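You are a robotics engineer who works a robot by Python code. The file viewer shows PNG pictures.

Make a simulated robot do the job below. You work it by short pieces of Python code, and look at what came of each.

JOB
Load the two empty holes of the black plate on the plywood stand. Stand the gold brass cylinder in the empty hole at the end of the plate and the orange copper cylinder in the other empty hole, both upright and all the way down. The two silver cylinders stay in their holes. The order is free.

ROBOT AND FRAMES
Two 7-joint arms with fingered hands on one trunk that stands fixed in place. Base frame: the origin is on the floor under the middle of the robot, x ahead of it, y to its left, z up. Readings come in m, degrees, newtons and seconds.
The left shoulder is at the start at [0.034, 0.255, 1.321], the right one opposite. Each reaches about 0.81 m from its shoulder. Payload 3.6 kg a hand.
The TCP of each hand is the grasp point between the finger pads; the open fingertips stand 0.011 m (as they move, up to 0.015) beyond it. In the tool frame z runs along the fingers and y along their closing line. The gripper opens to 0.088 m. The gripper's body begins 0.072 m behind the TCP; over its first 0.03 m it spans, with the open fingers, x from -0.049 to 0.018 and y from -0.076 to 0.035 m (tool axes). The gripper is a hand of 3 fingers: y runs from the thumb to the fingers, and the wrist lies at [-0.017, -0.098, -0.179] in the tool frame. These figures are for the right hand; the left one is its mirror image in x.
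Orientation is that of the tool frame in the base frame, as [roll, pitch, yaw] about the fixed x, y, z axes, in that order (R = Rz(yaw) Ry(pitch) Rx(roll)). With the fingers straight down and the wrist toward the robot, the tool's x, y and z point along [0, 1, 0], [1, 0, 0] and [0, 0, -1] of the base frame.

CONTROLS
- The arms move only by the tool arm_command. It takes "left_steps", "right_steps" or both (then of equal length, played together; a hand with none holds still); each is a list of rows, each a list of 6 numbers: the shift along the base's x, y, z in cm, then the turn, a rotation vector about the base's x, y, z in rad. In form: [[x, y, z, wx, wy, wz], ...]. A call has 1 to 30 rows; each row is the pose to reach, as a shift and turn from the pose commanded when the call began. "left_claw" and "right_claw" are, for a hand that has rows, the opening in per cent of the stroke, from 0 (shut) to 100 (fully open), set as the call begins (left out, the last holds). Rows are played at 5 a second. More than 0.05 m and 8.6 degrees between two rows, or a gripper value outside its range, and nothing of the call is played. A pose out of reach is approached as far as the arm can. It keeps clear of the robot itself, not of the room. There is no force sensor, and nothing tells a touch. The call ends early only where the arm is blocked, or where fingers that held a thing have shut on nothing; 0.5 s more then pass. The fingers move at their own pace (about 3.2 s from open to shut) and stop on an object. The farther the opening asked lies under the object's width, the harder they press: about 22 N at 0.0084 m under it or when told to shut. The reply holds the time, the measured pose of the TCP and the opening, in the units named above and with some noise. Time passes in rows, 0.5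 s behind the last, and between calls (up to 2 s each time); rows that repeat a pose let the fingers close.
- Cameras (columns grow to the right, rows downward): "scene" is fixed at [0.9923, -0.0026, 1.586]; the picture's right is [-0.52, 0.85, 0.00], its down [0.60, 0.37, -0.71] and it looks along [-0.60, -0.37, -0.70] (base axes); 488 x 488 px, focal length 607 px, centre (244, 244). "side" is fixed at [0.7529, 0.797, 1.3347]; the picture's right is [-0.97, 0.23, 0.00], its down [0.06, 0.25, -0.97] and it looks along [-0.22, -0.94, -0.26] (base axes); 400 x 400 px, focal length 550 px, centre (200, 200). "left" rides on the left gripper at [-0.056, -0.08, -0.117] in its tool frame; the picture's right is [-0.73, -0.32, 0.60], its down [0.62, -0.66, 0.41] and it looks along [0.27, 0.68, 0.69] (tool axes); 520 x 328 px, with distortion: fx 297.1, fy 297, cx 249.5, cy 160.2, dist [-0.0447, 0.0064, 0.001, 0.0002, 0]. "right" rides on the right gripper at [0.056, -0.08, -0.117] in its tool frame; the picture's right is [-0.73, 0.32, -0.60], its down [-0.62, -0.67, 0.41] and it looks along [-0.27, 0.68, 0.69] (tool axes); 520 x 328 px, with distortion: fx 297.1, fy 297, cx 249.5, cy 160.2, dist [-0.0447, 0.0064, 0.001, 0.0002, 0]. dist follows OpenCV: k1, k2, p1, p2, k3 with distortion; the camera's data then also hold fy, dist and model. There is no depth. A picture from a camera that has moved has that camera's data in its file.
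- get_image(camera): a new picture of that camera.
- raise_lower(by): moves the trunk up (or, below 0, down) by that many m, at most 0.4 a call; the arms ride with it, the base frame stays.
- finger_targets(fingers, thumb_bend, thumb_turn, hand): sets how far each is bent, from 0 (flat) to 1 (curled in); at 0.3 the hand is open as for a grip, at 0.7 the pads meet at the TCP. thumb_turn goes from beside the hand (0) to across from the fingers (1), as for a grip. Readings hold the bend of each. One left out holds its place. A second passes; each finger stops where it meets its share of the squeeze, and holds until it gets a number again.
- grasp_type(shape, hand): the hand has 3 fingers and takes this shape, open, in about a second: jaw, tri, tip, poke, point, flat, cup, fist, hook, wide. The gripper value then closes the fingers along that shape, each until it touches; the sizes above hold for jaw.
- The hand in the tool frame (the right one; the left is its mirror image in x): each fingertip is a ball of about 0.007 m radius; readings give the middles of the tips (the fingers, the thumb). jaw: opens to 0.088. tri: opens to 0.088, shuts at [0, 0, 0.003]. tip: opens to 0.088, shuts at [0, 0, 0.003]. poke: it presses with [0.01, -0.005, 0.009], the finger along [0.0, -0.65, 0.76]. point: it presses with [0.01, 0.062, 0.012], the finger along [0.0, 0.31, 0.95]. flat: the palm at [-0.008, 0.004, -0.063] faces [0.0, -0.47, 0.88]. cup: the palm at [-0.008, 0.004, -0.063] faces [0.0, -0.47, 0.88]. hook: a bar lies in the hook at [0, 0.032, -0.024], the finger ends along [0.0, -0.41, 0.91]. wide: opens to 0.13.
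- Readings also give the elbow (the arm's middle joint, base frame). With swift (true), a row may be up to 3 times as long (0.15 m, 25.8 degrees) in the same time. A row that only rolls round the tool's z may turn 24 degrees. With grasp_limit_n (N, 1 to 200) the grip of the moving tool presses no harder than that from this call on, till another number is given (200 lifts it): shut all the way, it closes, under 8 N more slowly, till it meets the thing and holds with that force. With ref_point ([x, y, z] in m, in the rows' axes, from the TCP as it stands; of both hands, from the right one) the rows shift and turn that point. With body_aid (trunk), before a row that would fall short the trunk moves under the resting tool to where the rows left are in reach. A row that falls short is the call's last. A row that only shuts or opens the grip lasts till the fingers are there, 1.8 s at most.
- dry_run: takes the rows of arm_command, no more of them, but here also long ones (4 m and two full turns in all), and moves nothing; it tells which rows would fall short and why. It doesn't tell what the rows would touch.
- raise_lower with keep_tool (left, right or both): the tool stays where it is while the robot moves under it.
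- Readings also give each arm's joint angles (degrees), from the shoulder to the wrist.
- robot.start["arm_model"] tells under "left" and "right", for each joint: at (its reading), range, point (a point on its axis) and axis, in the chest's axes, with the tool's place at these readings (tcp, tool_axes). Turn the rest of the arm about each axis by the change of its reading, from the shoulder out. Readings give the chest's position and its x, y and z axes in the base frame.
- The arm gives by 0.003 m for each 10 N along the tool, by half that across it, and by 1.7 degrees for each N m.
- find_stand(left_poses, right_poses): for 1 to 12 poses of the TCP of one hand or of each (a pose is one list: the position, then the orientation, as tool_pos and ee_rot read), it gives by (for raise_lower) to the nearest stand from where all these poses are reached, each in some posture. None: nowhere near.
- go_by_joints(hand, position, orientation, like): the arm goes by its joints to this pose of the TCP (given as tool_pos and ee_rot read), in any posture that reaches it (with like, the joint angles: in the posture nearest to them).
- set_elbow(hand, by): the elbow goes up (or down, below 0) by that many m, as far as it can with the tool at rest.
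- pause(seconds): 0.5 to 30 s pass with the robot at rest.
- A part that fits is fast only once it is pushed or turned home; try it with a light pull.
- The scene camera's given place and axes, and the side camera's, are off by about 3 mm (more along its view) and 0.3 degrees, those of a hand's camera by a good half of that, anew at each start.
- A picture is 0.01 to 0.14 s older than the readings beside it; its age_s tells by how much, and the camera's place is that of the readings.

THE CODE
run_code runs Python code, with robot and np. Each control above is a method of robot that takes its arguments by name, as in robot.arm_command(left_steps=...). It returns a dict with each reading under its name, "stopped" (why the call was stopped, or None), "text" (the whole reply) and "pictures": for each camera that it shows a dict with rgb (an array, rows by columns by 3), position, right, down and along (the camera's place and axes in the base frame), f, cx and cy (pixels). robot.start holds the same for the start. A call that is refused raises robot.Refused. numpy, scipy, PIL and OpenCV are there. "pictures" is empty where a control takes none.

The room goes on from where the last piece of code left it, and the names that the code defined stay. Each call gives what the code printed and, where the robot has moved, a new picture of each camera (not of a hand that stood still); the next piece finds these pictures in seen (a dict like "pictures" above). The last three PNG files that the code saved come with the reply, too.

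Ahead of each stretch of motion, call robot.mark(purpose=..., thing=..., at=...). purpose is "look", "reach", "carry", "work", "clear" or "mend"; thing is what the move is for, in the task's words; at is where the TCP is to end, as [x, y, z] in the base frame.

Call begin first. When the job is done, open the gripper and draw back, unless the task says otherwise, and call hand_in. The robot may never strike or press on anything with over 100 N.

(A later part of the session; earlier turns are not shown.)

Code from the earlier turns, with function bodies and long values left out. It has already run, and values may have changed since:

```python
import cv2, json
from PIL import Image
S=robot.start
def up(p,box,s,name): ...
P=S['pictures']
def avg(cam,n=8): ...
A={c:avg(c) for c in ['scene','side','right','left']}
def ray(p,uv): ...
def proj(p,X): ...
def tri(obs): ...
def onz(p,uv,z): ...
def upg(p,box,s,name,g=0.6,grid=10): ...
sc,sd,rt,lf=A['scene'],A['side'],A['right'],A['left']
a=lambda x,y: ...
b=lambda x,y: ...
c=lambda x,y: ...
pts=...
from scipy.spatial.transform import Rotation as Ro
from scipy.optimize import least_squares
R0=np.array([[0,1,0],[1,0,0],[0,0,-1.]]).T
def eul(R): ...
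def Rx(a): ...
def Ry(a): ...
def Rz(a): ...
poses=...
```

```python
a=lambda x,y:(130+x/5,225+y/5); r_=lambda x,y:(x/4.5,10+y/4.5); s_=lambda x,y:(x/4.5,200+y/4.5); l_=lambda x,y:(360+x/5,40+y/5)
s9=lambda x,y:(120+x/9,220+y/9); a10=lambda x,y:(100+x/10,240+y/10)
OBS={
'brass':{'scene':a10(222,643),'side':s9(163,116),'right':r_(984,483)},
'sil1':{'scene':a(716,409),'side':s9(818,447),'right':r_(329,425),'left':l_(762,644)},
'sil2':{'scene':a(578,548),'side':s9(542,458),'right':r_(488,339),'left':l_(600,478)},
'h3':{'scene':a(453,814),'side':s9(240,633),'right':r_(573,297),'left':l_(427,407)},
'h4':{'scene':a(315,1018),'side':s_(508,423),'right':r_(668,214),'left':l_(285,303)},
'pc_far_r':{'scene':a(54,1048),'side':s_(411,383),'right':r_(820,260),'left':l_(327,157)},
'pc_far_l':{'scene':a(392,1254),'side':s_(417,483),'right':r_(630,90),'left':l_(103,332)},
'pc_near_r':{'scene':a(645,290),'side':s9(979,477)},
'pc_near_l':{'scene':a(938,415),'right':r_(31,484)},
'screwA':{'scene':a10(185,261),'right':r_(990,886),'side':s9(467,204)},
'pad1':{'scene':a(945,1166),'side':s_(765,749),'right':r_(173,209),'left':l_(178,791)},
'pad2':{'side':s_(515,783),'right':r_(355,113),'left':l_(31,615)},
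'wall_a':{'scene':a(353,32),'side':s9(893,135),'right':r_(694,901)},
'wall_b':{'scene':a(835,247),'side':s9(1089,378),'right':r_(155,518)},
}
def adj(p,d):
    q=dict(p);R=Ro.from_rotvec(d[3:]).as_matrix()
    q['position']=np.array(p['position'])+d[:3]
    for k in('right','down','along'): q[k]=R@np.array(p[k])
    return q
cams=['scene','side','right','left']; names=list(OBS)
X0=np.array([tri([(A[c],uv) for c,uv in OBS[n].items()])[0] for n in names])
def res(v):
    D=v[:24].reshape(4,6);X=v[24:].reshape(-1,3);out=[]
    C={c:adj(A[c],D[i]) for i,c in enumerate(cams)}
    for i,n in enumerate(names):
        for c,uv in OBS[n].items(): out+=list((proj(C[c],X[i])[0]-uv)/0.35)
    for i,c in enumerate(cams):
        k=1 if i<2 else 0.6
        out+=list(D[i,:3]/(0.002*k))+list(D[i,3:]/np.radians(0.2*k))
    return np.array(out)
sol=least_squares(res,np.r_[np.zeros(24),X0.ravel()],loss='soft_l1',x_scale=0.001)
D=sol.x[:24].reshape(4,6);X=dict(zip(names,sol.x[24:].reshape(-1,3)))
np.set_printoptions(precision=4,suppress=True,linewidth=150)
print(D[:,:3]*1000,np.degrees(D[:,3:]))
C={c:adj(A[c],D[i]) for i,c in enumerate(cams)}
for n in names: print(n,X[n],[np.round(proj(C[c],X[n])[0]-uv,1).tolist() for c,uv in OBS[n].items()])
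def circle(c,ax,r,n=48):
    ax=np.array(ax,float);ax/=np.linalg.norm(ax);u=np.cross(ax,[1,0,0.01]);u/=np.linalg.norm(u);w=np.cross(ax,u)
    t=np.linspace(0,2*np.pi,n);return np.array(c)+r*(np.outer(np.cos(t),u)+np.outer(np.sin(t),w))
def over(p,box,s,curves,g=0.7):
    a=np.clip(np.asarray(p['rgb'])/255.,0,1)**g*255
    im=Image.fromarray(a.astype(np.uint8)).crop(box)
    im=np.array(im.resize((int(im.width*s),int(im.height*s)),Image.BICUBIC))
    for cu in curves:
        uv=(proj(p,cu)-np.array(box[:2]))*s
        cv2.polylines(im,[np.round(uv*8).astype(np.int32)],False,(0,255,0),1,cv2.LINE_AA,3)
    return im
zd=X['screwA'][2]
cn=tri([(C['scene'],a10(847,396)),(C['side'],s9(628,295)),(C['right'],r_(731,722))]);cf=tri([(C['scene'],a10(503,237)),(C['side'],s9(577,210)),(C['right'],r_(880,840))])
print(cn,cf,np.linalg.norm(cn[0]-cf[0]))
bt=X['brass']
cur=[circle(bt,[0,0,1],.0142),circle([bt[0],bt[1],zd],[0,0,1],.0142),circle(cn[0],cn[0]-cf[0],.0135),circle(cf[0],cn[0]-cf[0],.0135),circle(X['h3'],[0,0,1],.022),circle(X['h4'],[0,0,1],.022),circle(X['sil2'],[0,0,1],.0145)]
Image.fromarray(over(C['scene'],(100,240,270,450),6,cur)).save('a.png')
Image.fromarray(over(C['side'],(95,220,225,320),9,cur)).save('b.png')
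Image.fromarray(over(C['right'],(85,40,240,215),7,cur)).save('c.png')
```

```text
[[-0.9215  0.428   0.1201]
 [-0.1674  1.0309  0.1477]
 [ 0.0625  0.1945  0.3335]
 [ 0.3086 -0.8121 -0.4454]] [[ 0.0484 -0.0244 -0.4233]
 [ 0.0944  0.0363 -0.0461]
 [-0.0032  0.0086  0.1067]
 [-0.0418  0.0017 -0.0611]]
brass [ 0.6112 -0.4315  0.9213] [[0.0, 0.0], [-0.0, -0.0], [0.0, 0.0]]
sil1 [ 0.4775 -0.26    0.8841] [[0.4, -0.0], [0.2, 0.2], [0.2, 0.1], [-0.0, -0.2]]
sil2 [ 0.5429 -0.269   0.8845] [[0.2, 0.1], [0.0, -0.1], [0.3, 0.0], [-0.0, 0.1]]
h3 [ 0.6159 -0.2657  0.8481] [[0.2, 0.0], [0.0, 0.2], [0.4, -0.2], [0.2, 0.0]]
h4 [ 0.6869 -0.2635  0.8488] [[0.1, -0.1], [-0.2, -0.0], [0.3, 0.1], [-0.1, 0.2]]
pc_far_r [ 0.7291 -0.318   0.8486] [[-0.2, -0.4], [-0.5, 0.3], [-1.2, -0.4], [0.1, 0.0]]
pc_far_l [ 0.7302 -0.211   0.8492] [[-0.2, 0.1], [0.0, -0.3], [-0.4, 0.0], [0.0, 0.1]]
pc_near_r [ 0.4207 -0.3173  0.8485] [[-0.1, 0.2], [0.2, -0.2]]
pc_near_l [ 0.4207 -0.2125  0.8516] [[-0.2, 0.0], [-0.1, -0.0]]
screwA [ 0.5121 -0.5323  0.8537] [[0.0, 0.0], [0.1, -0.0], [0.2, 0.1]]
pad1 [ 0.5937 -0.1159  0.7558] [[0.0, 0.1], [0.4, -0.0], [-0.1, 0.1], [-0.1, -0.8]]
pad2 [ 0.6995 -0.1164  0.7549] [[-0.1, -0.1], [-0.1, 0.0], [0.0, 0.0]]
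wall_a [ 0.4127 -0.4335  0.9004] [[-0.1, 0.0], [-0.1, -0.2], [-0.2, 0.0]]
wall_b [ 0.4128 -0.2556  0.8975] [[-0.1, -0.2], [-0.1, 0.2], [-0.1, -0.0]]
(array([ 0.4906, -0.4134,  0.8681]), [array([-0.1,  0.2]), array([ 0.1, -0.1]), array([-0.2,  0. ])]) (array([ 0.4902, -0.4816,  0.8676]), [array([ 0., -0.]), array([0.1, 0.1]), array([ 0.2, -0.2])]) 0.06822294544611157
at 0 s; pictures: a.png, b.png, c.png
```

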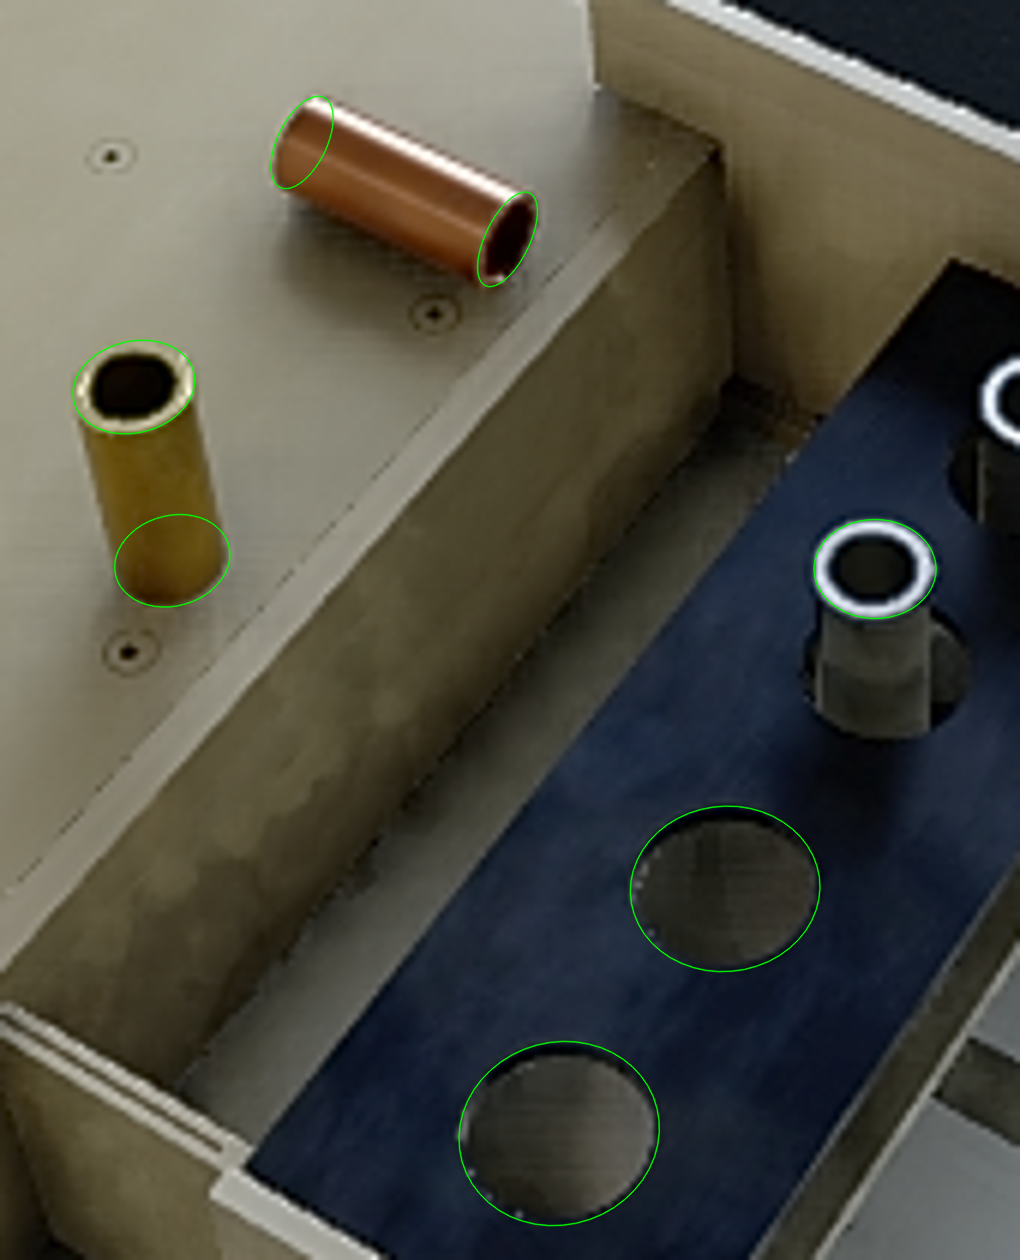

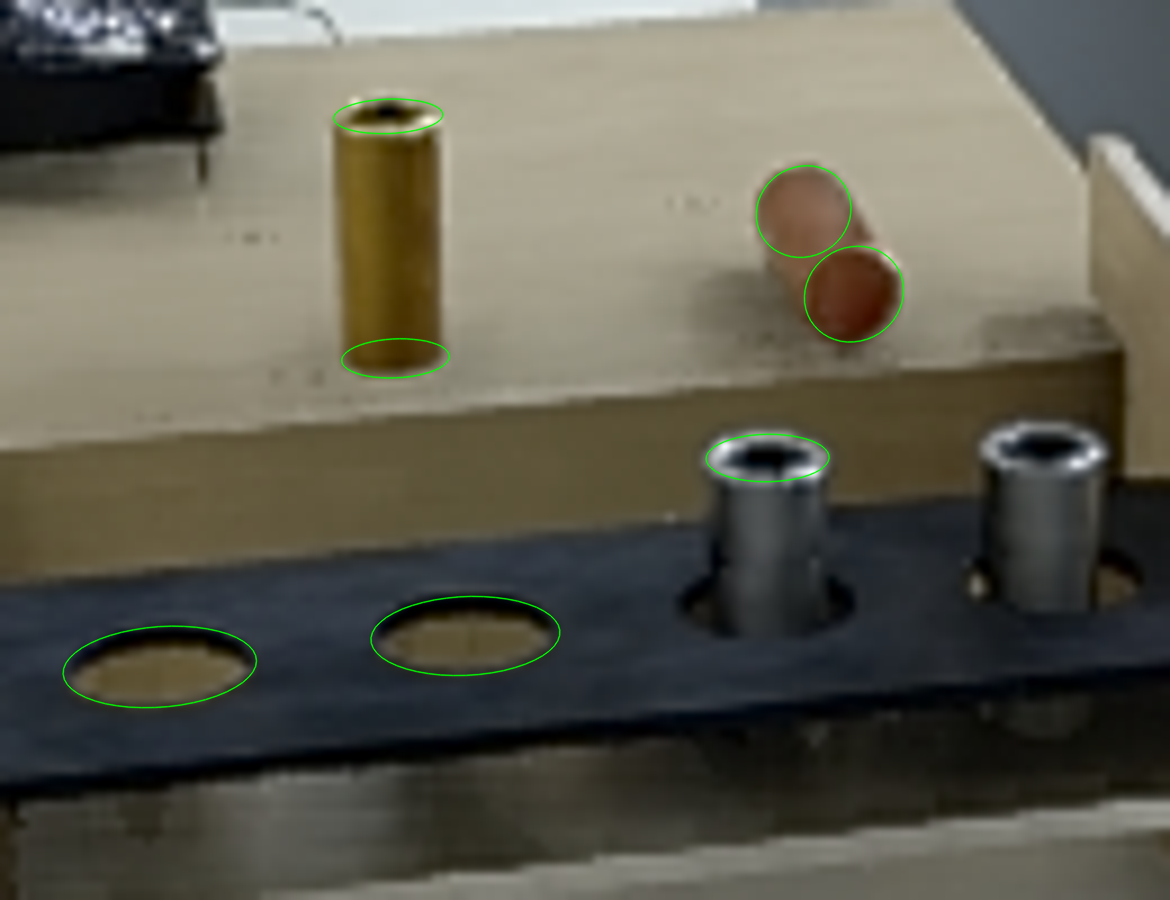

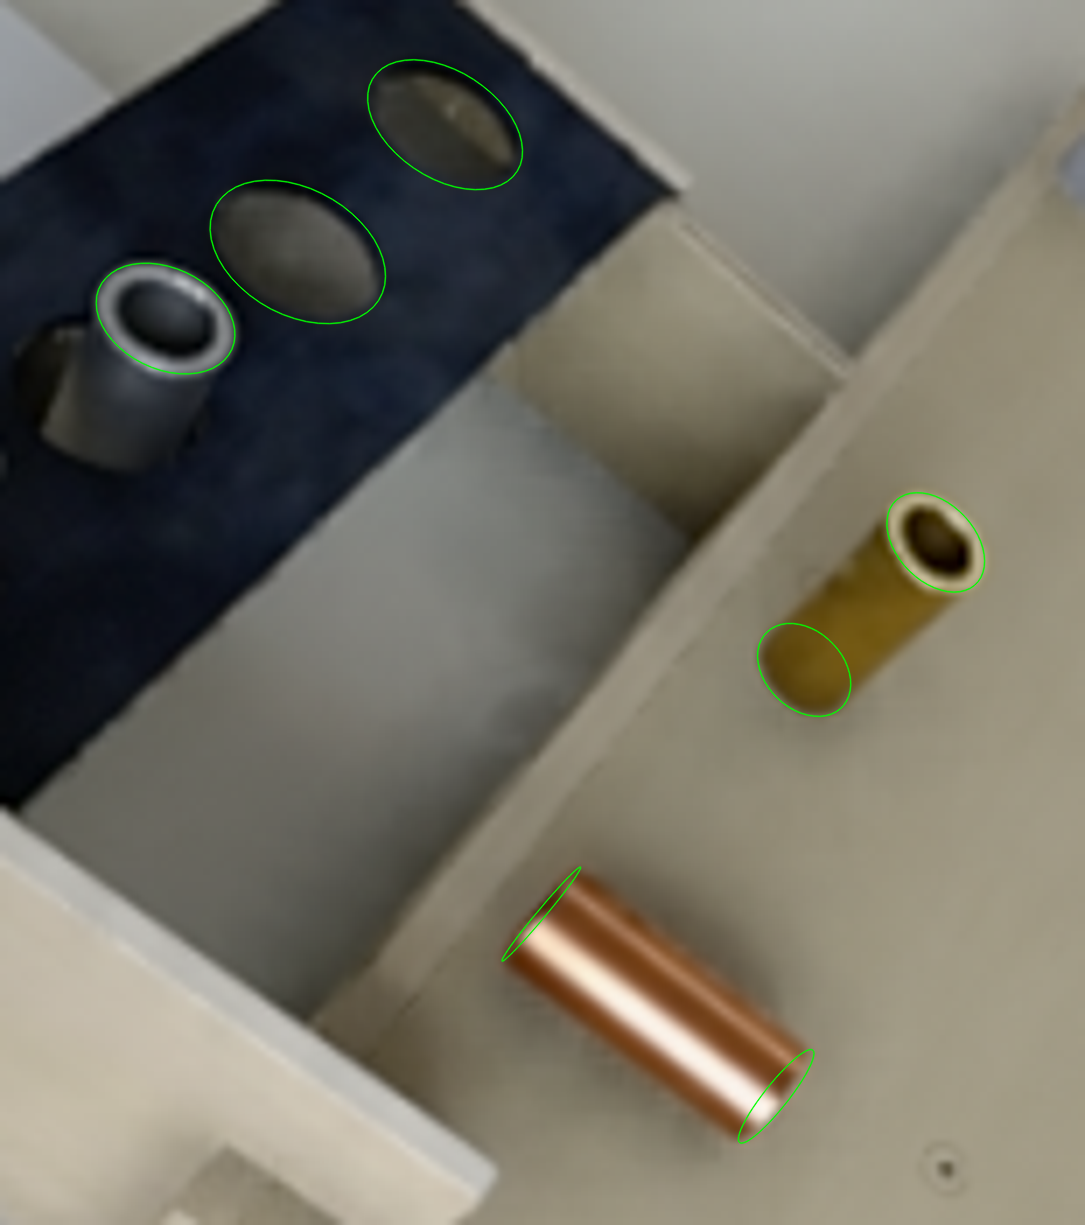

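```python
def ony(p,uv,y):
    o,d=ray(p,uv);return o+d*(y-o[1])/d[1]
for uv in [s_(418,556),s_(1093,480),s9(1105,781),s9(250,868),s9(1105,645),s_(417,483)]: print(ony(C['side'],uv,-0.2115))
M=S['arm_model']['right']
PT=np.array(M['point']);AX=np.array(M['axis']);AT=np.array(M['at']);RG=np.array(M['range'])
TA=np.array(M['tool_axes']).T
def fk(q,cp,cR):
    R=np.eye(3);t=np.zeros(3);pts=[]
    for i in range(7):
        pts.append(R@PT[i]+t)
        Ri=Ro.from_rotvec(AX[i]/np.linalg.norm(AX[i])*np.radians(q[i]-AT[i])).as_matrix()
        t=R@(PT[i]-Ri@PT[i])+t;R=R@Ri
    return cp+cR@(R@np.array(M['tcp'])+t),cR@R@TA,cp+np.array(pts)@cR.T
cp0=np.array(S['chest position']);cR0=np.array(S['chest axes']).T
print(fk(AT,cp0,cR0))
def ik(p,R,cp,cR,q0,w=1e-5):
    def f(q):
        a,b,_=fk(q,cp,cR)
        return np.r_[a-p,0.2*Ro.from_matrix(b@R.T).as_rotvec(),w*(q-q0)]
    s=least_squares(f,np.clip(q0,RG[:,0]+2.1,RG[:,1]-2.1),bounds=(RG[:,0]+2,RG[:,1]-2))
    return s.x,np.linalg.norm(s.fun[:6])
T={'start':([0.31,-0.436,1.16],R0),'pre':([0.611,-0.4315,0.97],R0),'brass':([0.611,-0.4315,0.908],R0),'h4up':([0.687,-0.2635,0.93],R0),'h4':([0.687,-0.2635,0.872],R0),
'cu':([0.49,-0.425,0.873],Rx(-30)@R0),'mid':([0.55,-0.35,0.96],Rx(15)@R0),'h3':([0.616,-0.27,0.873],Rx(60)@R0),'h3b':([0.616,-0.27,0.873],Rz(-15)@Rx(60)@R0)}
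for dz in(-0.15,-0.2,-0.25,-0.3):
    q=AT.copy();print(dz)
    for k,(p,R) in T.items():
        q,e=ik(np.array(p),R,cp0+[0,0,dz],cR0,q);print('  ',k,np.round(q),round(e,4),fk(q,cp0+[0,0,dz],cR0)[2][3])
print(robot.dry_run(right_steps=[[15,0,-3,0,0,0],[25,0,-5,0,0,0],[30,0.5,-5,0,0,0],[30,0.5,-19,0,0,0]])['text'])
```

```text
[ 0.7315 -0.2115  0.8133]
[ 0.4204 -0.2115  0.815 ]
[ 0.4207 -0.2115  0.8148]
[ 0.622  -0.2115  0.8159]
[ 0.4214 -0.2115  0.8494]
[ 0.7302 -0.2115  0.8483]
(array([ 0.3085, -0.4349,  1.1614]), array([[-0.    ,  1.    ,  0.0005],
       [ 1.    , -0.    ,  0.0007],
       [ 0.0006,  0.0005, -1.    ]]), array([[ 0.0344, -0.1868,  1.3203],
       [ 0.0343, -0.2549,  1.3204],
       [ 0.0236, -0.3108,  1.3946],
       [ 0.0214, -0.457 ,  1.5595],
       [ 0.0923, -0.4712,  1.4952],
       [ 0.2105, -0.4518,  1.3403],
       [ 0.2436, -0.4518,  1.2964]]))
-0.15
   start [ 45. 128. -26. 128. 113. -55.  20.] 0.0 [-0.0712 -0.5093  1.3198]
   pre [ 69.  53. -56.  73.  63. -64.  15.] 0.0 [ 0.23   -0.491   1.1061]
   brass [ 63.  52. -57.  71.  61. -57.  16.] 0.0 [ 0.2262 -0.4867  1.0831]
   h4up [ 74.  27. -63.  55.  50. -62.  27.] 0.0 [ 0.3148 -0.3715  1.0934]
   h4 [ 70.  25. -64.  50.  49. -55.  26.] 0.0 [ 0.3116 -0.3606  1.0698]
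   cu [ 56.  65. -71. 110.  25. -75.  43.] 0.0 [ 0.1674 -0.5257  1.086 ]
   mid [ 59.  62. -53.  95.  69. -59.  34.] 0.0 [ 0.1851 -0.5186  1.0934]
   h3 [ 43.  33. -27.  54. 103. -52.  -3.] 0.0 [ 0.2317 -0.4116  0.9842]
   h3b [ 34.  37. -27.  72.  87. -34.  23.] 0.0 [ 0.1916 -0.4315  0.9649]
-0.2
   start [ 44. 126. -16. 122. 118. -65.  19.] 0.0 [-0.0624 -0.513   1.2694]
   pre [ 73.  52. -51.  73.  62. -72.  14.] 0.0 [ 0.2378 -0.4874  1.0684]
   brass [ 66.  52. -52.  73.  61. -65.  15.] 0.0 [ 0.2295 -0.488   1.0445]
   h4up [ 77.  26. -59.  57.  50. -68.  25.] 0.0 [ 0.3188 -0.3719  1.0605]
   h4 [ 72.  26. -60.  55.  48. -62.  26.] 0.0 [ 0.3137 -0.368   1.0347]
   cu [ 60.  67. -67. 113.  30. -80.  39.] 0.0 [ 0.1661 -0.5304  1.0504]
   mid [ 63.  61. -48.  96.  71. -67.  33.] 0.0 [ 0.1927 -0.5169  1.0535]
   h3 [ 45.  36. -27.  62. 100. -53.   7.] 0.0 [ 0.2287 -0.4287  0.9466]
   h3b [ 36.  40. -26.  79.  80. -38.  35.] 0.0 [ 0.1934 -0.4441  0.9278]
-0.25
   start [ 39. 125.  -5. 114. 122. -73.  17.] 0.0 [-0.0497 -0.5111  1.23  ]
   pre [-44. 141.  21.  71. 132. -34.   6.] 0.0 [ 0.2329 -0.4444  1.2215]
   brass [-50. 141.  19.  73. 130. -26.   8.] 0.0 [ 0.2466 -0.4454  1.2001]
   h4up [-64. 145.  53.  74.  89. -39.  44.] 0.0362 [ 0.2872 -0.4148  1.1637]
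   h4 [-64. 145.  45.  78.  83. -30.  54.] 0.0503 [ 0.287  -0.4172  1.1599]
   cu [-44. 126.  26. 115.  49. -59.  64.] 0.0 [ 0.1939 -0.4983  1.1865]
   mid [-52. 119.  51.  95.  99. -44.  35.] 0.0 [ 0.1835 -0.5167  1.1563]
   h3 [-64. 145.  15.  75.  66.  39. 118.] 0.016 [ 0.2833 -0.4277  1.1502]
   h3b [-64. 141.  21.  84.  90.  27.  96.] 0.0 [ 0.2726 -0.4437  1.1465]
-0.3
   start [ 32. 127.   5. 104. 126. -79.  14.] 0.0 [-0.0373 -0.5013  1.2002]
   pre [-41. 141.  23.  67. 133. -42.   4.] 0.0 [ 0.226  -0.4404  1.1849]
   brass [-45. 141.  21.  72. 131. -33.   6.] 0.0 [ 0.2351 -0.4452  1.1676]
   h4up [-64. 145.  62.  70.  90. -47.  39.] 0.0309 [ 0.2869 -0.4129  1.1174]
   h4 [-64. 145.  52.  74.  88. -38.  46.] 0.0376 [ 0.2872 -0.4151  1.1131]
   cu [-43. 120.  36. 115.  55. -67.  52.] 0.0 [ 0.1723 -0.5154  1.1266]
   mid [-51. 119.  59.  92. 101. -52.  33.] 0.0 [ 0.1819 -0.5153  1.1129]
   h3 [-64. 128.  47.  85. 162. -19.   5.] 0.0422 [ 0.2317 -0.4892  1.0863]
   h3b [-64. 127.  44.  91. 162.  -2.  11.] 0.0171 [ 0.2279 -0.4931  1.0835]
every row is in reach
right fingertips at the last pose, as now bent (base frame): [[0.66, -0.42, 0.968], [0.66, -0.44, 0.968], [0.558, -0.43, 0.97]]
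at 0 s; pictures: scene, side
```

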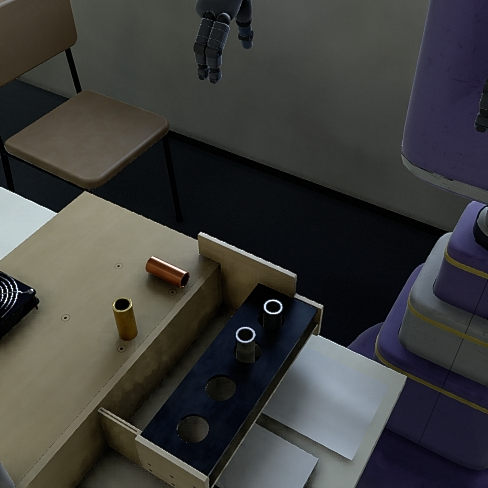

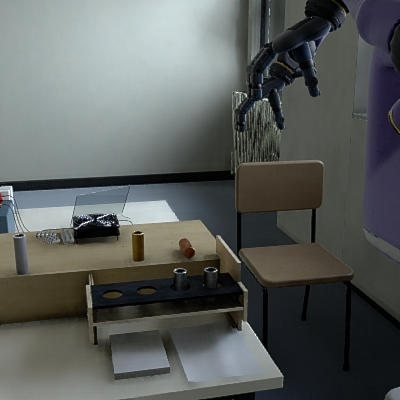

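```python
cmd_p=np.array([0.3104,-0.4362,1.16]);cmd_R=R0.copy()
def row(p,R,p0=None,Rr=None):
    p0=cmd_p if p0 is None else p0; Rr=cmd_R if Rr is None else Rr
    return [float(x) for x in np.r_[(np.array(p)-p0)*100,Ro.from_matrix(R@Rr.T).as_rotvec()]]
path=[([0.5,-0.434,1.14],R0),([0.6,-0.432,1.13],R0),T['pre'],T['brass'],([0.611,-0.4315,0.94],R0),T['h4up'],T['h4'],T['h4up'],([0.49,-0.40,0.93],Rx(-30)@R0),T['cu'],T['mid'],([0.616,-0.27,0.93],T['h3b'][1]),T['h3b']]
print(robot.dry_run(right_steps=[row(*x) for x in path])['text'])
for dz in(0,-0.05,-0.1):
    q=np.array([69,53,-56,73,63,-64,15.]);print(dz)
    for k,(p,R) in list(T.items())[1:]:
        q,e=ik(np.array(p),R,cp0+[0,0,dz],cR0,q);print('  ',k,np.round(q),round(e,4),fk(q,cp0+[0,0,dz],cR0)[2][3])
rs=[robot.get_image(camera='right') for i in range(10)]
print(rs[0].keys()); print(rs[0]['text'])
```

```text
right hand would fall short: row 7 (row 7: the arm is stretched; short by 0.03 m and 0.0 degrees; another posture of the arm reaches the last pose; with body_aid the robot looks for a place from which the rows are in reach)
right fingertips at the last pose, as now bent (base frame): [[0.666, -0.274, 0.881], [0.663, -0.284, 0.864], [0.566, -0.255, 0.874]]
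0
   pre [ 56.  48. -59.  62.  60. -46.  13.] 0.0 [ 0.2287 -0.4686  1.199 ]
   brass [ 53.  42. -59.  51.  62. -38.   7.] 0.0 [ 0.2373 -0.4441  1.1748]
   h4up [ 65.  16. -65.  30.  51. -40.  19.] 0.0 [ 0.3137 -0.3142  1.1916]
   h4 [ 63.   7. -58.  11.  52. -28.   6.] 0.0125 [ 0.3148 -0.2673  1.1813]
   cu [ 60.  10. -86.   4.  46. -44.  16.] 0.1169 [ 0.2989 -0.2818  1.1546]
   mid [ 69.  23. -59.   4. 104. -61. -36.] 0.0865 [ 0.3133 -0.3533  1.2172]
   h3 [ 50.  18. -28.  11. 120. -52. -42.] 0.0242 [ 0.2734 -0.3396  1.1364]
   h3b [ 41.  20. -25.  25. 122. -39. -36.] 0.0 [ 0.2424 -0.3481  1.1054]
-0.05
   pre [ 60.  51. -58.  68.  60. -52.  15.] 0.0 [ 0.2261 -0.4807  1.1684]
   brass [ 56.  47. -59.  60.  60. -44.  13.] 0.0 [ 0.2299 -0.4649  1.1446]
   h4up [ 67.  22. -64.  44.  48. -49.  25.] 0.0 [ 0.3107 -0.3457  1.154 ]
   h4 [ 65.  14. -63.  27.  51. -39.  16.] 0.0 [ 0.3148 -0.3052  1.14  ]
   cu [ 42.  57. -67.  98.  13. -67.  47.] 0.0 [ 0.1655 -0.5031  1.1312]
   mid [ 45.  57. -49.  89.  63. -49.  30.] 0.0 [ 0.178 -0.504  1.146]
   h3 [ 53.  18. -12.  11. 100. -59. -37.] 0.0038 [ 0.2835 -0.3465  1.104 ]
   h3b [ 32.  22. -12.  50.  92. -39.  -8.] 0.0 [ 0.2045 -0.3651  1.0315]
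-0.1
   pre [ 64.  53. -57.  71.  62. -58.  16.] 0.0 [ 0.2266 -0.4879  1.1371]
   brass [ 59.  50. -58.  67.  60. -51.  15.] 0.0 [ 0.2264 -0.4784  1.1139]
   h4up [ 70.  25. -64.  51.  49. -56.  26.] 0.0 [ 0.3118 -0.3623  1.1221]
   h4 [ 66.  21. -64.  42.  48. -48.  24.] 0.0 [ 0.3108 -0.342   1.1015]
   cu [ 50.  62. -70. 105.  19. -71.  46.] 0.0 [ 0.1677 -0.5167  1.1116]
   mid [ 53.  60. -52.  93.  66. -54.  33.] 0.0 [ 0.1811 -0.514   1.1228]
   h3 [ 44.  26. -22.  40. 103. -54. -16.] 0.0 [ 0.2438 -0.3836  1.0261]
   h3b [ 32.  31. -23.  63.  92. -34.   9.] 0.0 [ 0.1937 -0.4045  0.9959]
dict_keys(['stopped', 'text', 'taken', 'pictures'])
taken
at 0 s; pictures: scene, side
```

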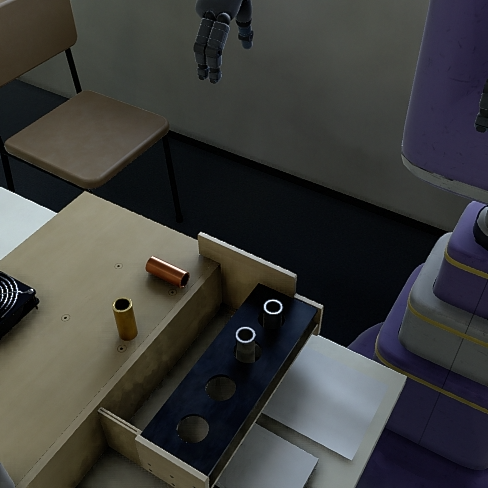

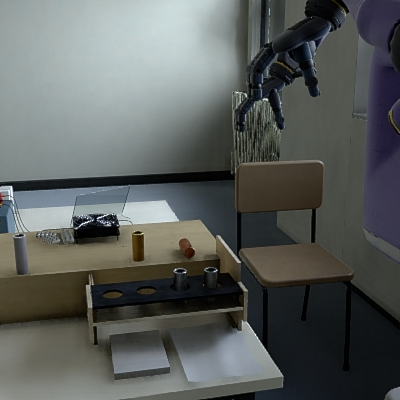

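```python
robot.mark(purpose='reach',thing='gold brass cylinder',at=[0.611,-0.4315,0.909])
r=robot.raise_lower(by=-0.16)
print(r['text'])
cmd_p=np.array(r['right_tool_pos'])
print(robot.dry_run(right_steps=[row(*x) for x in path[2:]])['text'])
```

```text
time_s: 2.5
left_tool_pos: [0.4099, -0.0456, 1.111]
left_ee_rot: [-179.9, -0.1, 89.9]
left_width: 0.0875
left_shape: jaw
left_bend: [0.3, 0.3, 0.97]
left_fingertips: [[-0.0104, 0.0508, 0.0035], [0.0101, 0.0506, 0.0031], [0.0001, -0.0508, 0.0005]]
left_joint angles: [103.4, 2.0, -70.1, 109.5, 64.2, -115.6, 95.9]
left_elbow: [0.3805, 0.2395, 1.2025]
right_tool_pos: [0.3079, -0.436, 1.0001]
right_ee_rot: [-179.9, -0.2, 90.0]
right_width: 0.0875
right_shape: jaw
right_bend: [0.3, 0.3, 0.97]
right_fingertips: [[0.0102, 0.052, 0.0031], [-0.0097, 0.0507, 0.0029], [-0.0002, -0.0506, 0.0011]]
right_joint angles: [24.6, 145.0, -51.0, 143.8, 54.0, -5.4, 67.3]
right_elbow: [0.0168, -0.4502, 1.3973]
trunk travel left (down, up): [-0.303, 0.455]
chest position: [0.0505, -0.0013, 1.16]
chest axes: [[0.9915, 0.0002, -0.1299], [0.0, 1.0, 0.0013], [0.1299, -0.0012, 0.9915]]
every row is in reach
right fingertips at the last pose, as now bent (base frame): [[0.668, -0.275, 0.881], [0.666, -0.284, 0.864], [0.568, -0.255, 0.874]]
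at 3 s; pictures: scene, right, left, side
```

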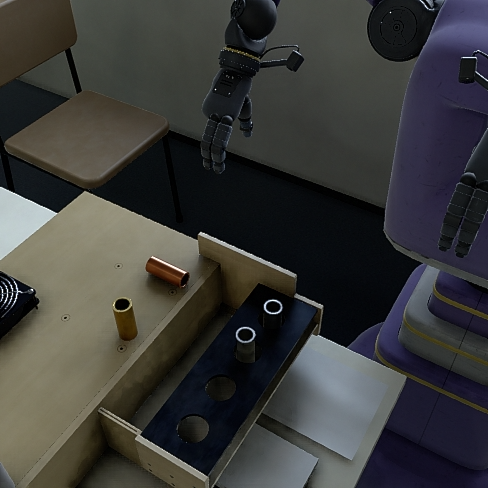

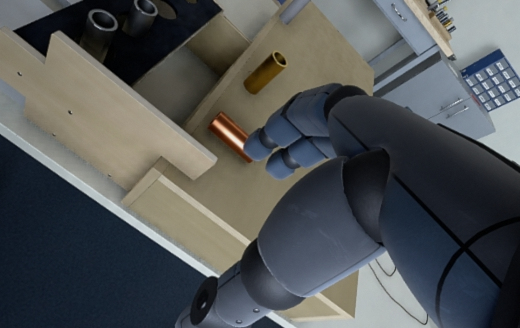

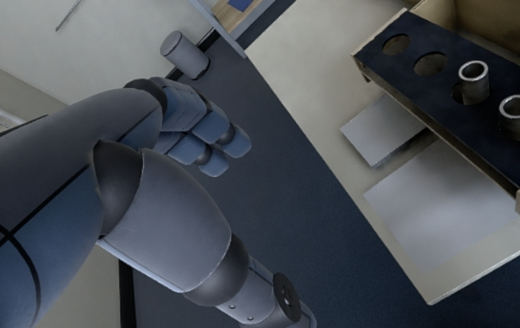

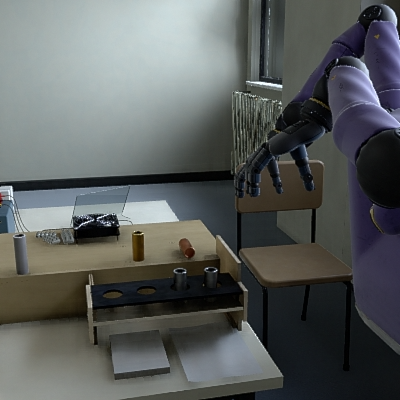

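```python
from scipy.spatial.transform import Slerp
V={'r1':avg('right',4),'l1':avg('left',4)}
def meas(r): return np.array(r['right_tool_pos']),Ro.from_euler('xyz',r['right_ee_rot'],degrees=True).as_matrix()
def ease(n):
    t=np.arange(1,n+1)/n; return 0.5-0.5*np.cos(np.pi*t)
def bez(Pn,s):
    Pn=[np.array(p,float) for p in Pn]
    while len(Pn)>1: Pn=[(1-s)*a+s*b for a,b in zip(Pn[:-1],Pn[1:])]
    return Pn[0]
def plan(pts,R1=None,n=10,rot=(0,1)):
    R1=cmd_R if R1 is None else R1
    sl=Slerp([0,1],Ro.from_matrix([cmd_R,R1]))
    return [(bez([cmd_p]+list(pts),s),sl(np.clip((s-rot[0])/(rot[1]-rot[0]),0,1)).as_matrix()) for s in ease(n)]
def show(r):
    print('stopped',r['stopped']);print('\n'.join(l for l in r['text'].split('\n') if not l.startswith('left')))
def play(pl,claw=None,**kw):
    global cmd_p,cmd_R,r
    if claw is not None: kw['right_claw']=claw
    r=robot.arm_command(right_steps=[row(*x) for x in pl],**kw)
    cmd_p,cmd_R=np.array(pl[-1][0],float),pl[-1][1]
    show(r);return r
robot.mark(purpose='reach',thing='gold brass cylinder',at=[0.611,-0.4315,0.909])
pl=plan([[0.5,-0.433,0.99],[0.6,-0.4315,0.975],[0.6112,-0.4315,0.95]],R0,12)
r=play(pl,claw=62)
```

```text
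stopped None
time_s: 6.9
right_tool_pos: [0.6129, -0.431, 0.9503]
right_ee_rot: [-179.8, -0.3, 89.8]
right_width: 0.0545
right_shape: jaw
right_bend: [0.45, 0.45, 0.99]
right_fingertips: [[0.0095, 0.0342, 0.0043], [-0.0102, 0.0339, 0.0041], [0.0001, -0.0341, 0.0029]]
right_joint angles: [-43.8, 134.2, 18.7, 85.0, 107.1, -20.8, 26.7]
right_elbow: [0.2629, -0.4732, 1.2789]
right joints allow a turn about the tool's z of: [0.0, -60.0]
trunk travel left (down, up): [-0.303, 0.455]
chest position: [0.0528, -0.0017, 1.1608]
chest axes: [[0.9914, 0.0002, -0.1312], [0.0, 1.0, 0.0013], [0.1312, -0.0013, 0.9914]]
at 7 s; pictures: scene, right, side
```

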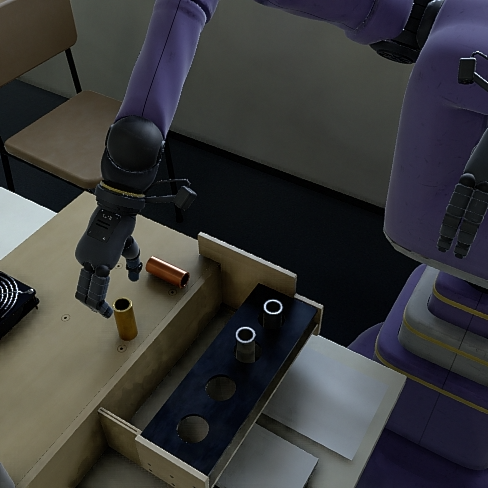

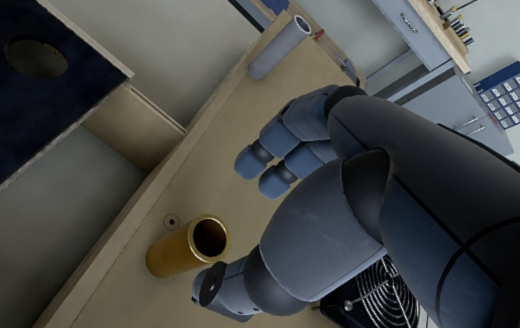

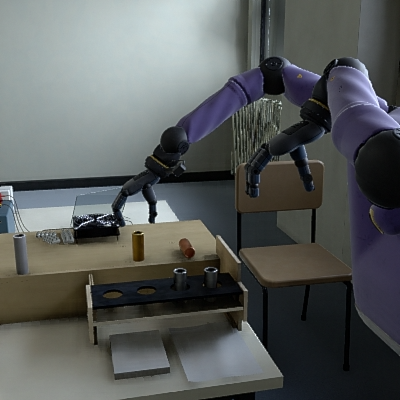

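```python
Dc={'scene':D[0],'side':D[1]}
def look(n=4):
    out={}
    for c in['scene','side','right']:
        p=avg(c,n); out[c]=adj(p,Dc[c]) if c in Dc else p
    return out
L2=look();p_,R_=meas(r)
def tips(r):
    p,R=meas(r);return p+np.array(r['right_fingertips'])@R.T
def ball(p,c,rad=0.007): return circle(c,np.array(c)-p['position'],rad)
cur=[circle(bt,[0,0,1],.0135),circle([bt[0],bt[1],zd],[0,0,1],.0135),circle(X['h4'],[0,0,1],.0215)]
Image.fromarray(over(L2['right'],(0,10,320,328),4,cur+[ball(L2['right'],t) for t in tips(r)])).save('a.png')
Image.fromarray(over(L2['scene'],(60,160,220,350),6,cur+[ball(L2['scene'],t) for t in tips(r)],0.5)).save('b.png')
Image.fromarray(over(L2['side'],(90,130,220,280),8,cur+[ball(L2['side'],t) for t in tips(r)],0.5)).save('c.png')
print(robot.dry_run(right_steps=[row(*x) for x in path[3:]])['text'])
```

```text
right hand would fall short: row 3, 4, 5, 9, 10 (row 3: joint 1, 2 at its end (1 is at the shoulder); short by 0.02 m and 0.0 degrees; another posture of the arm reaches the last pose; with body_aid the robot looks for a place from which the rows are in reach)
right fingertips at the last pose, as now bent (base frame): [[0.652, -0.269, 0.881], [0.65, -0.279, 0.863], [0.584, -0.257, 0.873]]
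at 7 s; pictures: scene, side, a.png, b.png, c.png
```

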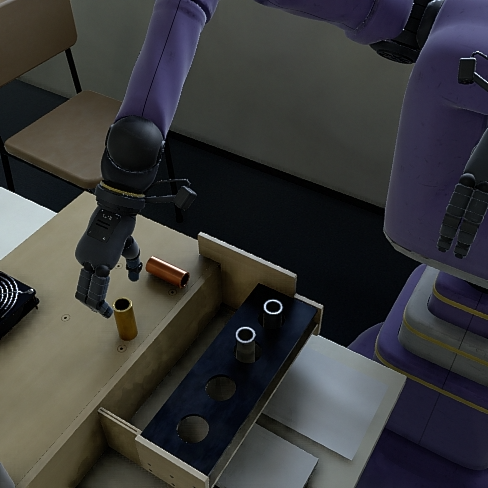

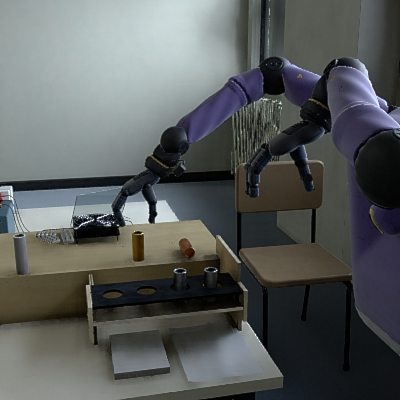

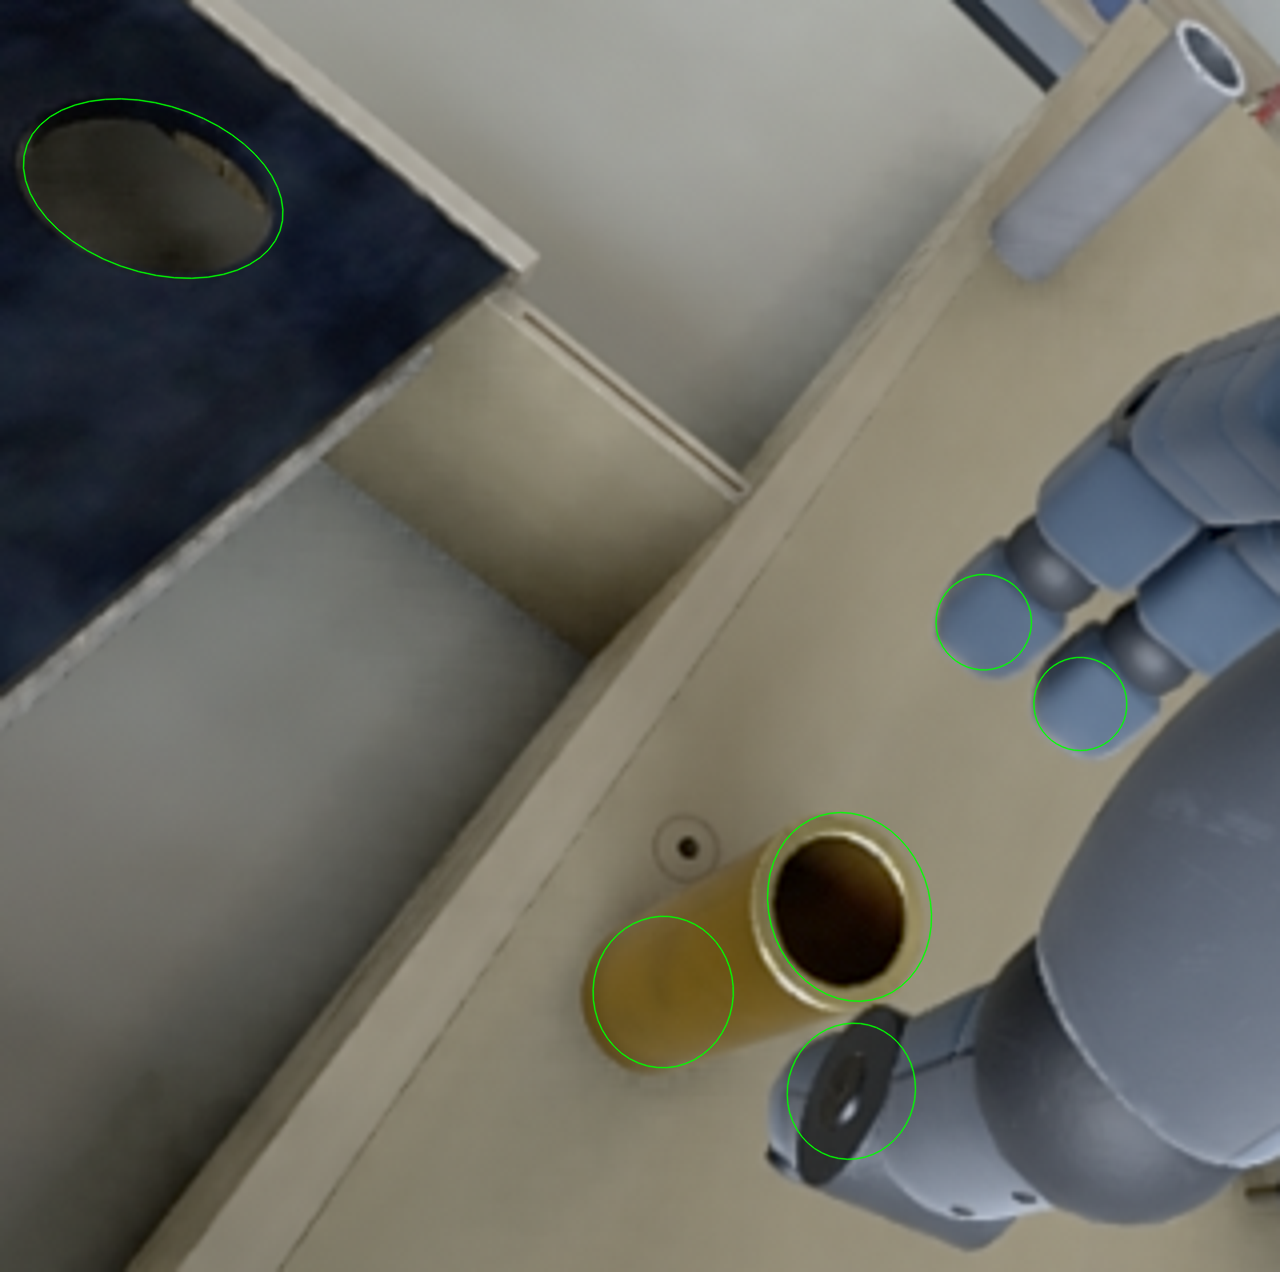

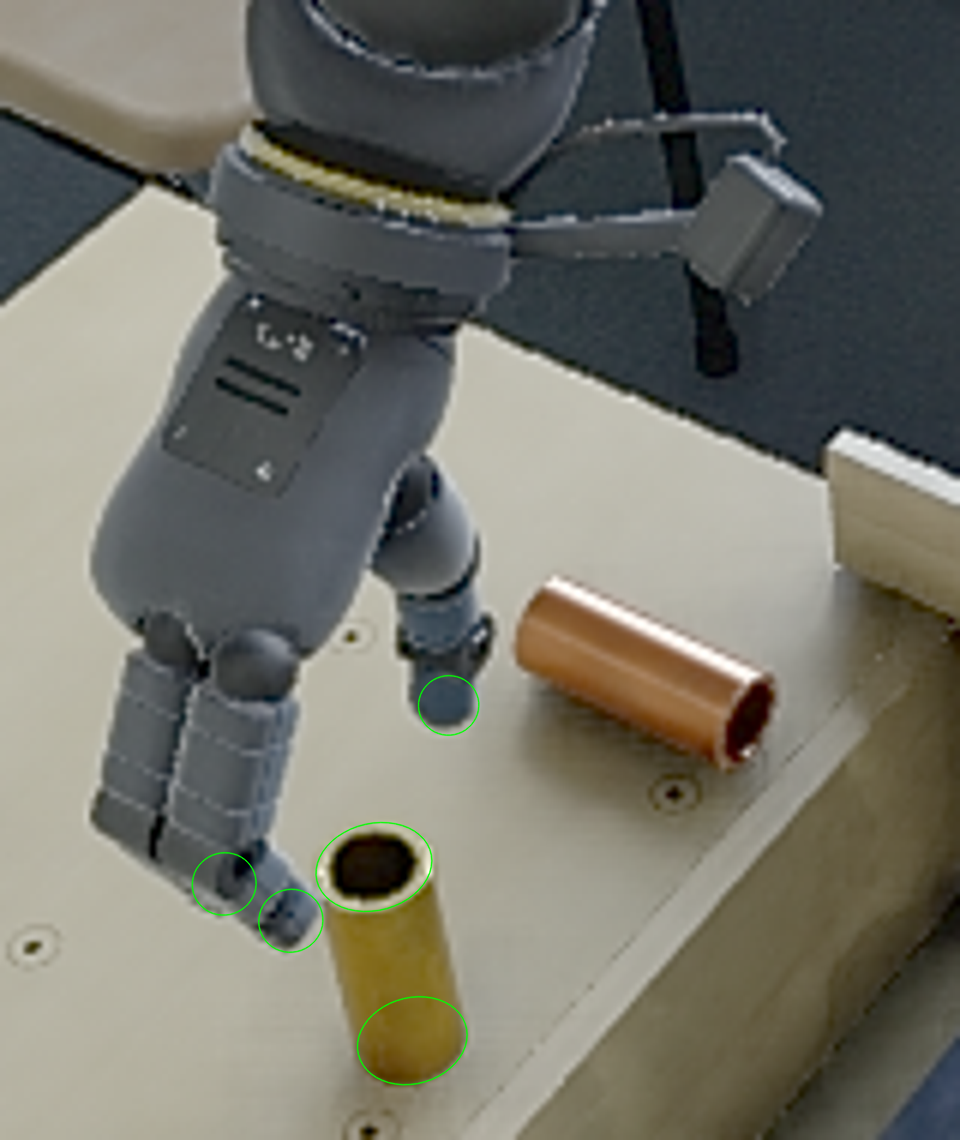

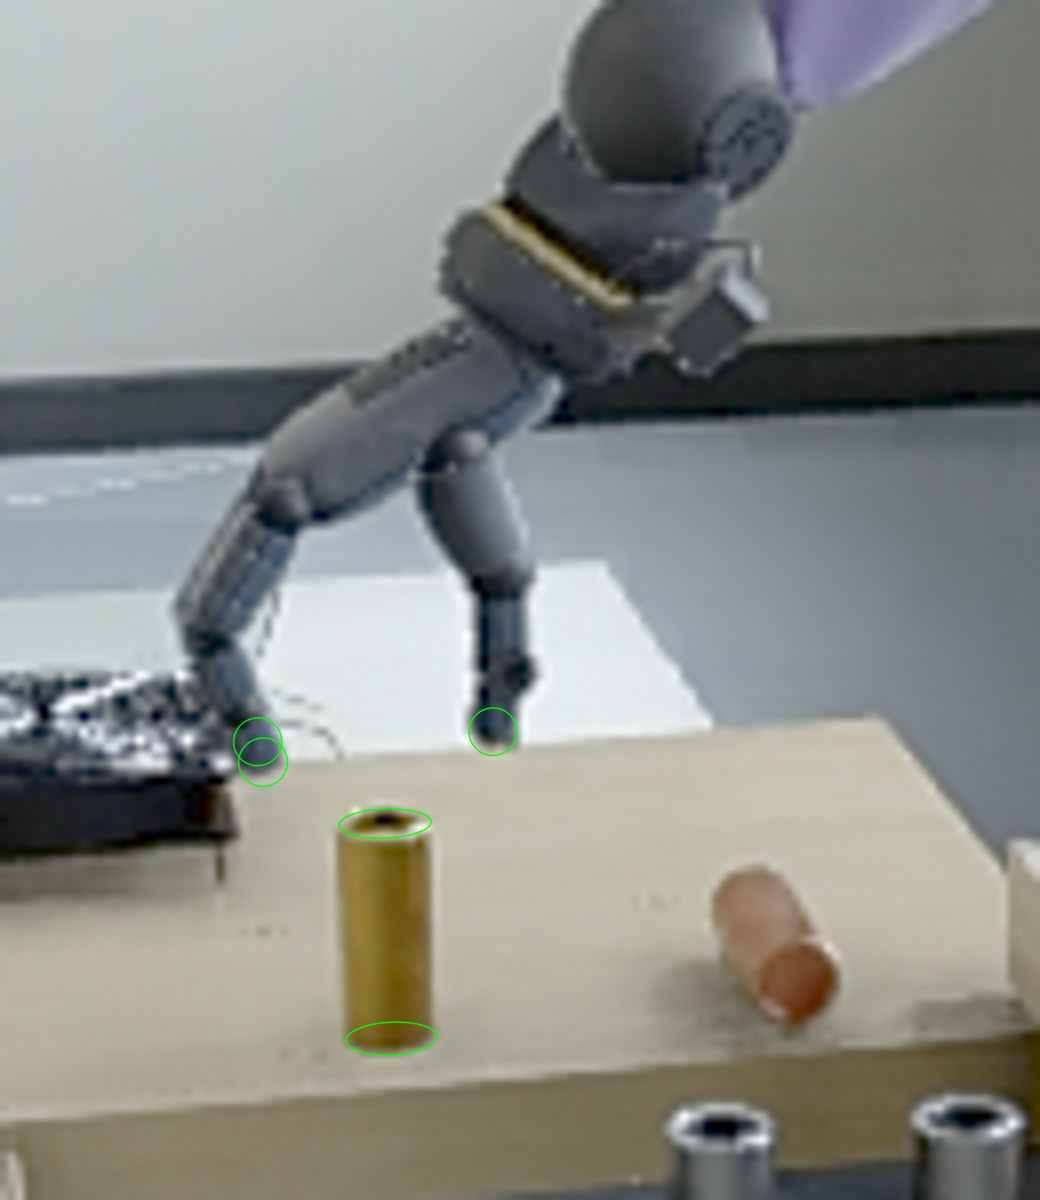

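```python
cp=np.array(r['chest position']);cR=np.array(r['chest axes']).T;qn=np.array(r['right_joint angles'])
print(fk(qn,cp,cR)[0],p_)
def ikm(p,R,q0,cp=cp,cR=cR):
    mid=RG.mean(1);hw=(RG[:,1]-RG[:,0])/2
    def f(q):
        a,b,_=fk(q,cp,cR)
        m=np.minimum(q-RG[:,0],RG[:,1]-q)
        return np.r_[a-p,0.2*Ro.from_matrix(b@R.T).as_rotvec(),3e-5*np.maximum(0,25-m),1e-6*(q-q0)]
    lo=RG[:,0]+2;hi=RG[:,1]-2
    if q0[1]>90: lo=lo.copy();lo[1]=90
    s=least_squares(f,np.clip(q0,lo+.1,hi-.1),bounds=(lo,hi))
    return s.x,np.linalg.norm(s.fun[:6])
for yaw in(0,15,30,45,60,75,90):
    for z in(0.93,0.87):
        q,e=ikm(np.array([0.687,-0.2635,z]),Rz(yaw)@R0,qn);print('h4',yaw,z,np.round(q),round(e,4))
for pit in(15,30):
  for yaw in(0,20,40):
    q,e=ikm(np.array([0.687,-0.2635,.87]),Rz(yaw)@Ry(-pit)@R0,qn);print('h4 pitch',pit,yaw,np.round(q),round(e,4))
for th in(30,45):
  for yaw in(-75,-60,-45,-30,-15,0,15):
    q,e=ikm(np.array([0.616,-0.268,.873]),Rz(yaw)@Rx(90-th)@R0,qn);print('h3',th,yaw,np.round(q),round(e,4))
```

```text
[ 0.6092 -0.4297  0.9539] [ 0.6129 -0.431   0.9503]
h4 0 0.93 [-64. 145.  48.  79.  78. -34.  57.] 0.0214
h4 0 0.87 [-64. 145.  39.  83.  65. -25.  73.] 0.0469
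h4 15 0.93 [-64. 145.  46.  75.  96. -26.  28.] 0.0188
h4 15 0.87 [-64. 145.  37.  80.  81. -16.  46.] 0.0446
h4 30 0.93 [-64. 145.  45.  72. 124. -24. -11.] 0.0227
h4 30 0.87 [-64. 145.  36.  77. 123. -12.  -7.] 0.0478
h4 45 0.93 [-64. 145.  43.  68. 147. -28. -44.] 0.0321
h4 45 0.87 [-64. 145.  35.  75. 158. -17. -53.] 0.0558
h4 60 0.93 [-64. 145.  42.  66. 159. -35. -67.] 0.0454
h4 60 0.87 [-64. 145.  36.  73. 162. -24. -69.] 0.0679
h4 75 0.93 [-64. 145.  43.  65. 162. -42. -81.] 0.0608
h4 75 0.87 [-64. 145.  38.  71. 162. -31. -82.] 0.0823
h4 90 0.93 [-64. 145.  44.  63. 162. -49. -94.] 0.0772
h4 90 0.87 [-64. 145.  39.  70. 162. -39. -95.] 0.097
h4 pitch 15 0 [-64. 145.  35.  89.  24. -26. 112.] 0.0375
h4 pitch 15 20 [-64. 145.  31.  83. 162.   9. -38.] 0.0323
h4 pitch 15 40 [-64. 145.  29.  77.  51.  12.  60.] 0.042
h4 pitch 30 0 [-64. 145.  26.  92. 162.  36. -28.] 0.0485
h4 pitch 30 20 [-64. 145.  26.  87. 140.  26. -17.] 0.0354
h4 pitch 30 40 [-64. 145.  23.  80.  90.  26.  23.] 0.0459
h3 30 -75 [-64. 145.  15. 107. 162.  58.  55.] 0.0949
h3 30 -60 [-64. 145.  17. 106. 162.  54.  48.] 0.052
h3 30 -45 [-64. 145.  19. 104. 162.  49.  42.] 0.0164
h3 30 -30 [-64. 145.  15.  98. 139.  41.  56.] 0.0108
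h3 30 -15 [-64. 145.  12.  89. 108.  37.  79.] 0.0165
h3 30 0 [-64. 145.  12.  82.  81.  39.  98.] 0.0314
h3 30 15 [-64. 145.  13.  76.  61.  44. 109.] 0.0518
h3 45 -75 [-64. 145.  15. 103. 162.  49.  52.] 0.1121
h3 45 -60 [-64. 145.  17. 102. 162.  46.  43.] 0.0719
h3 45 -45 [-64. 145.  19. 101. 162.  40.  35.] 0.0336
h3 45 -30 [-62. 145.  19.  98. 160.  30.  29.] 0.0
h3 45 -15 [-64. 141.  22.  90. 118.  20.  57.] 0.0
h3 45 0 [-64. 145.  17.  81.  73.  27.  96.] 0.0082
h3 45 15 [-64. 134.  38.  85. 162. -17. -15.] 0.0623
at 7 s; pictures: none, as the robot has not moved
```

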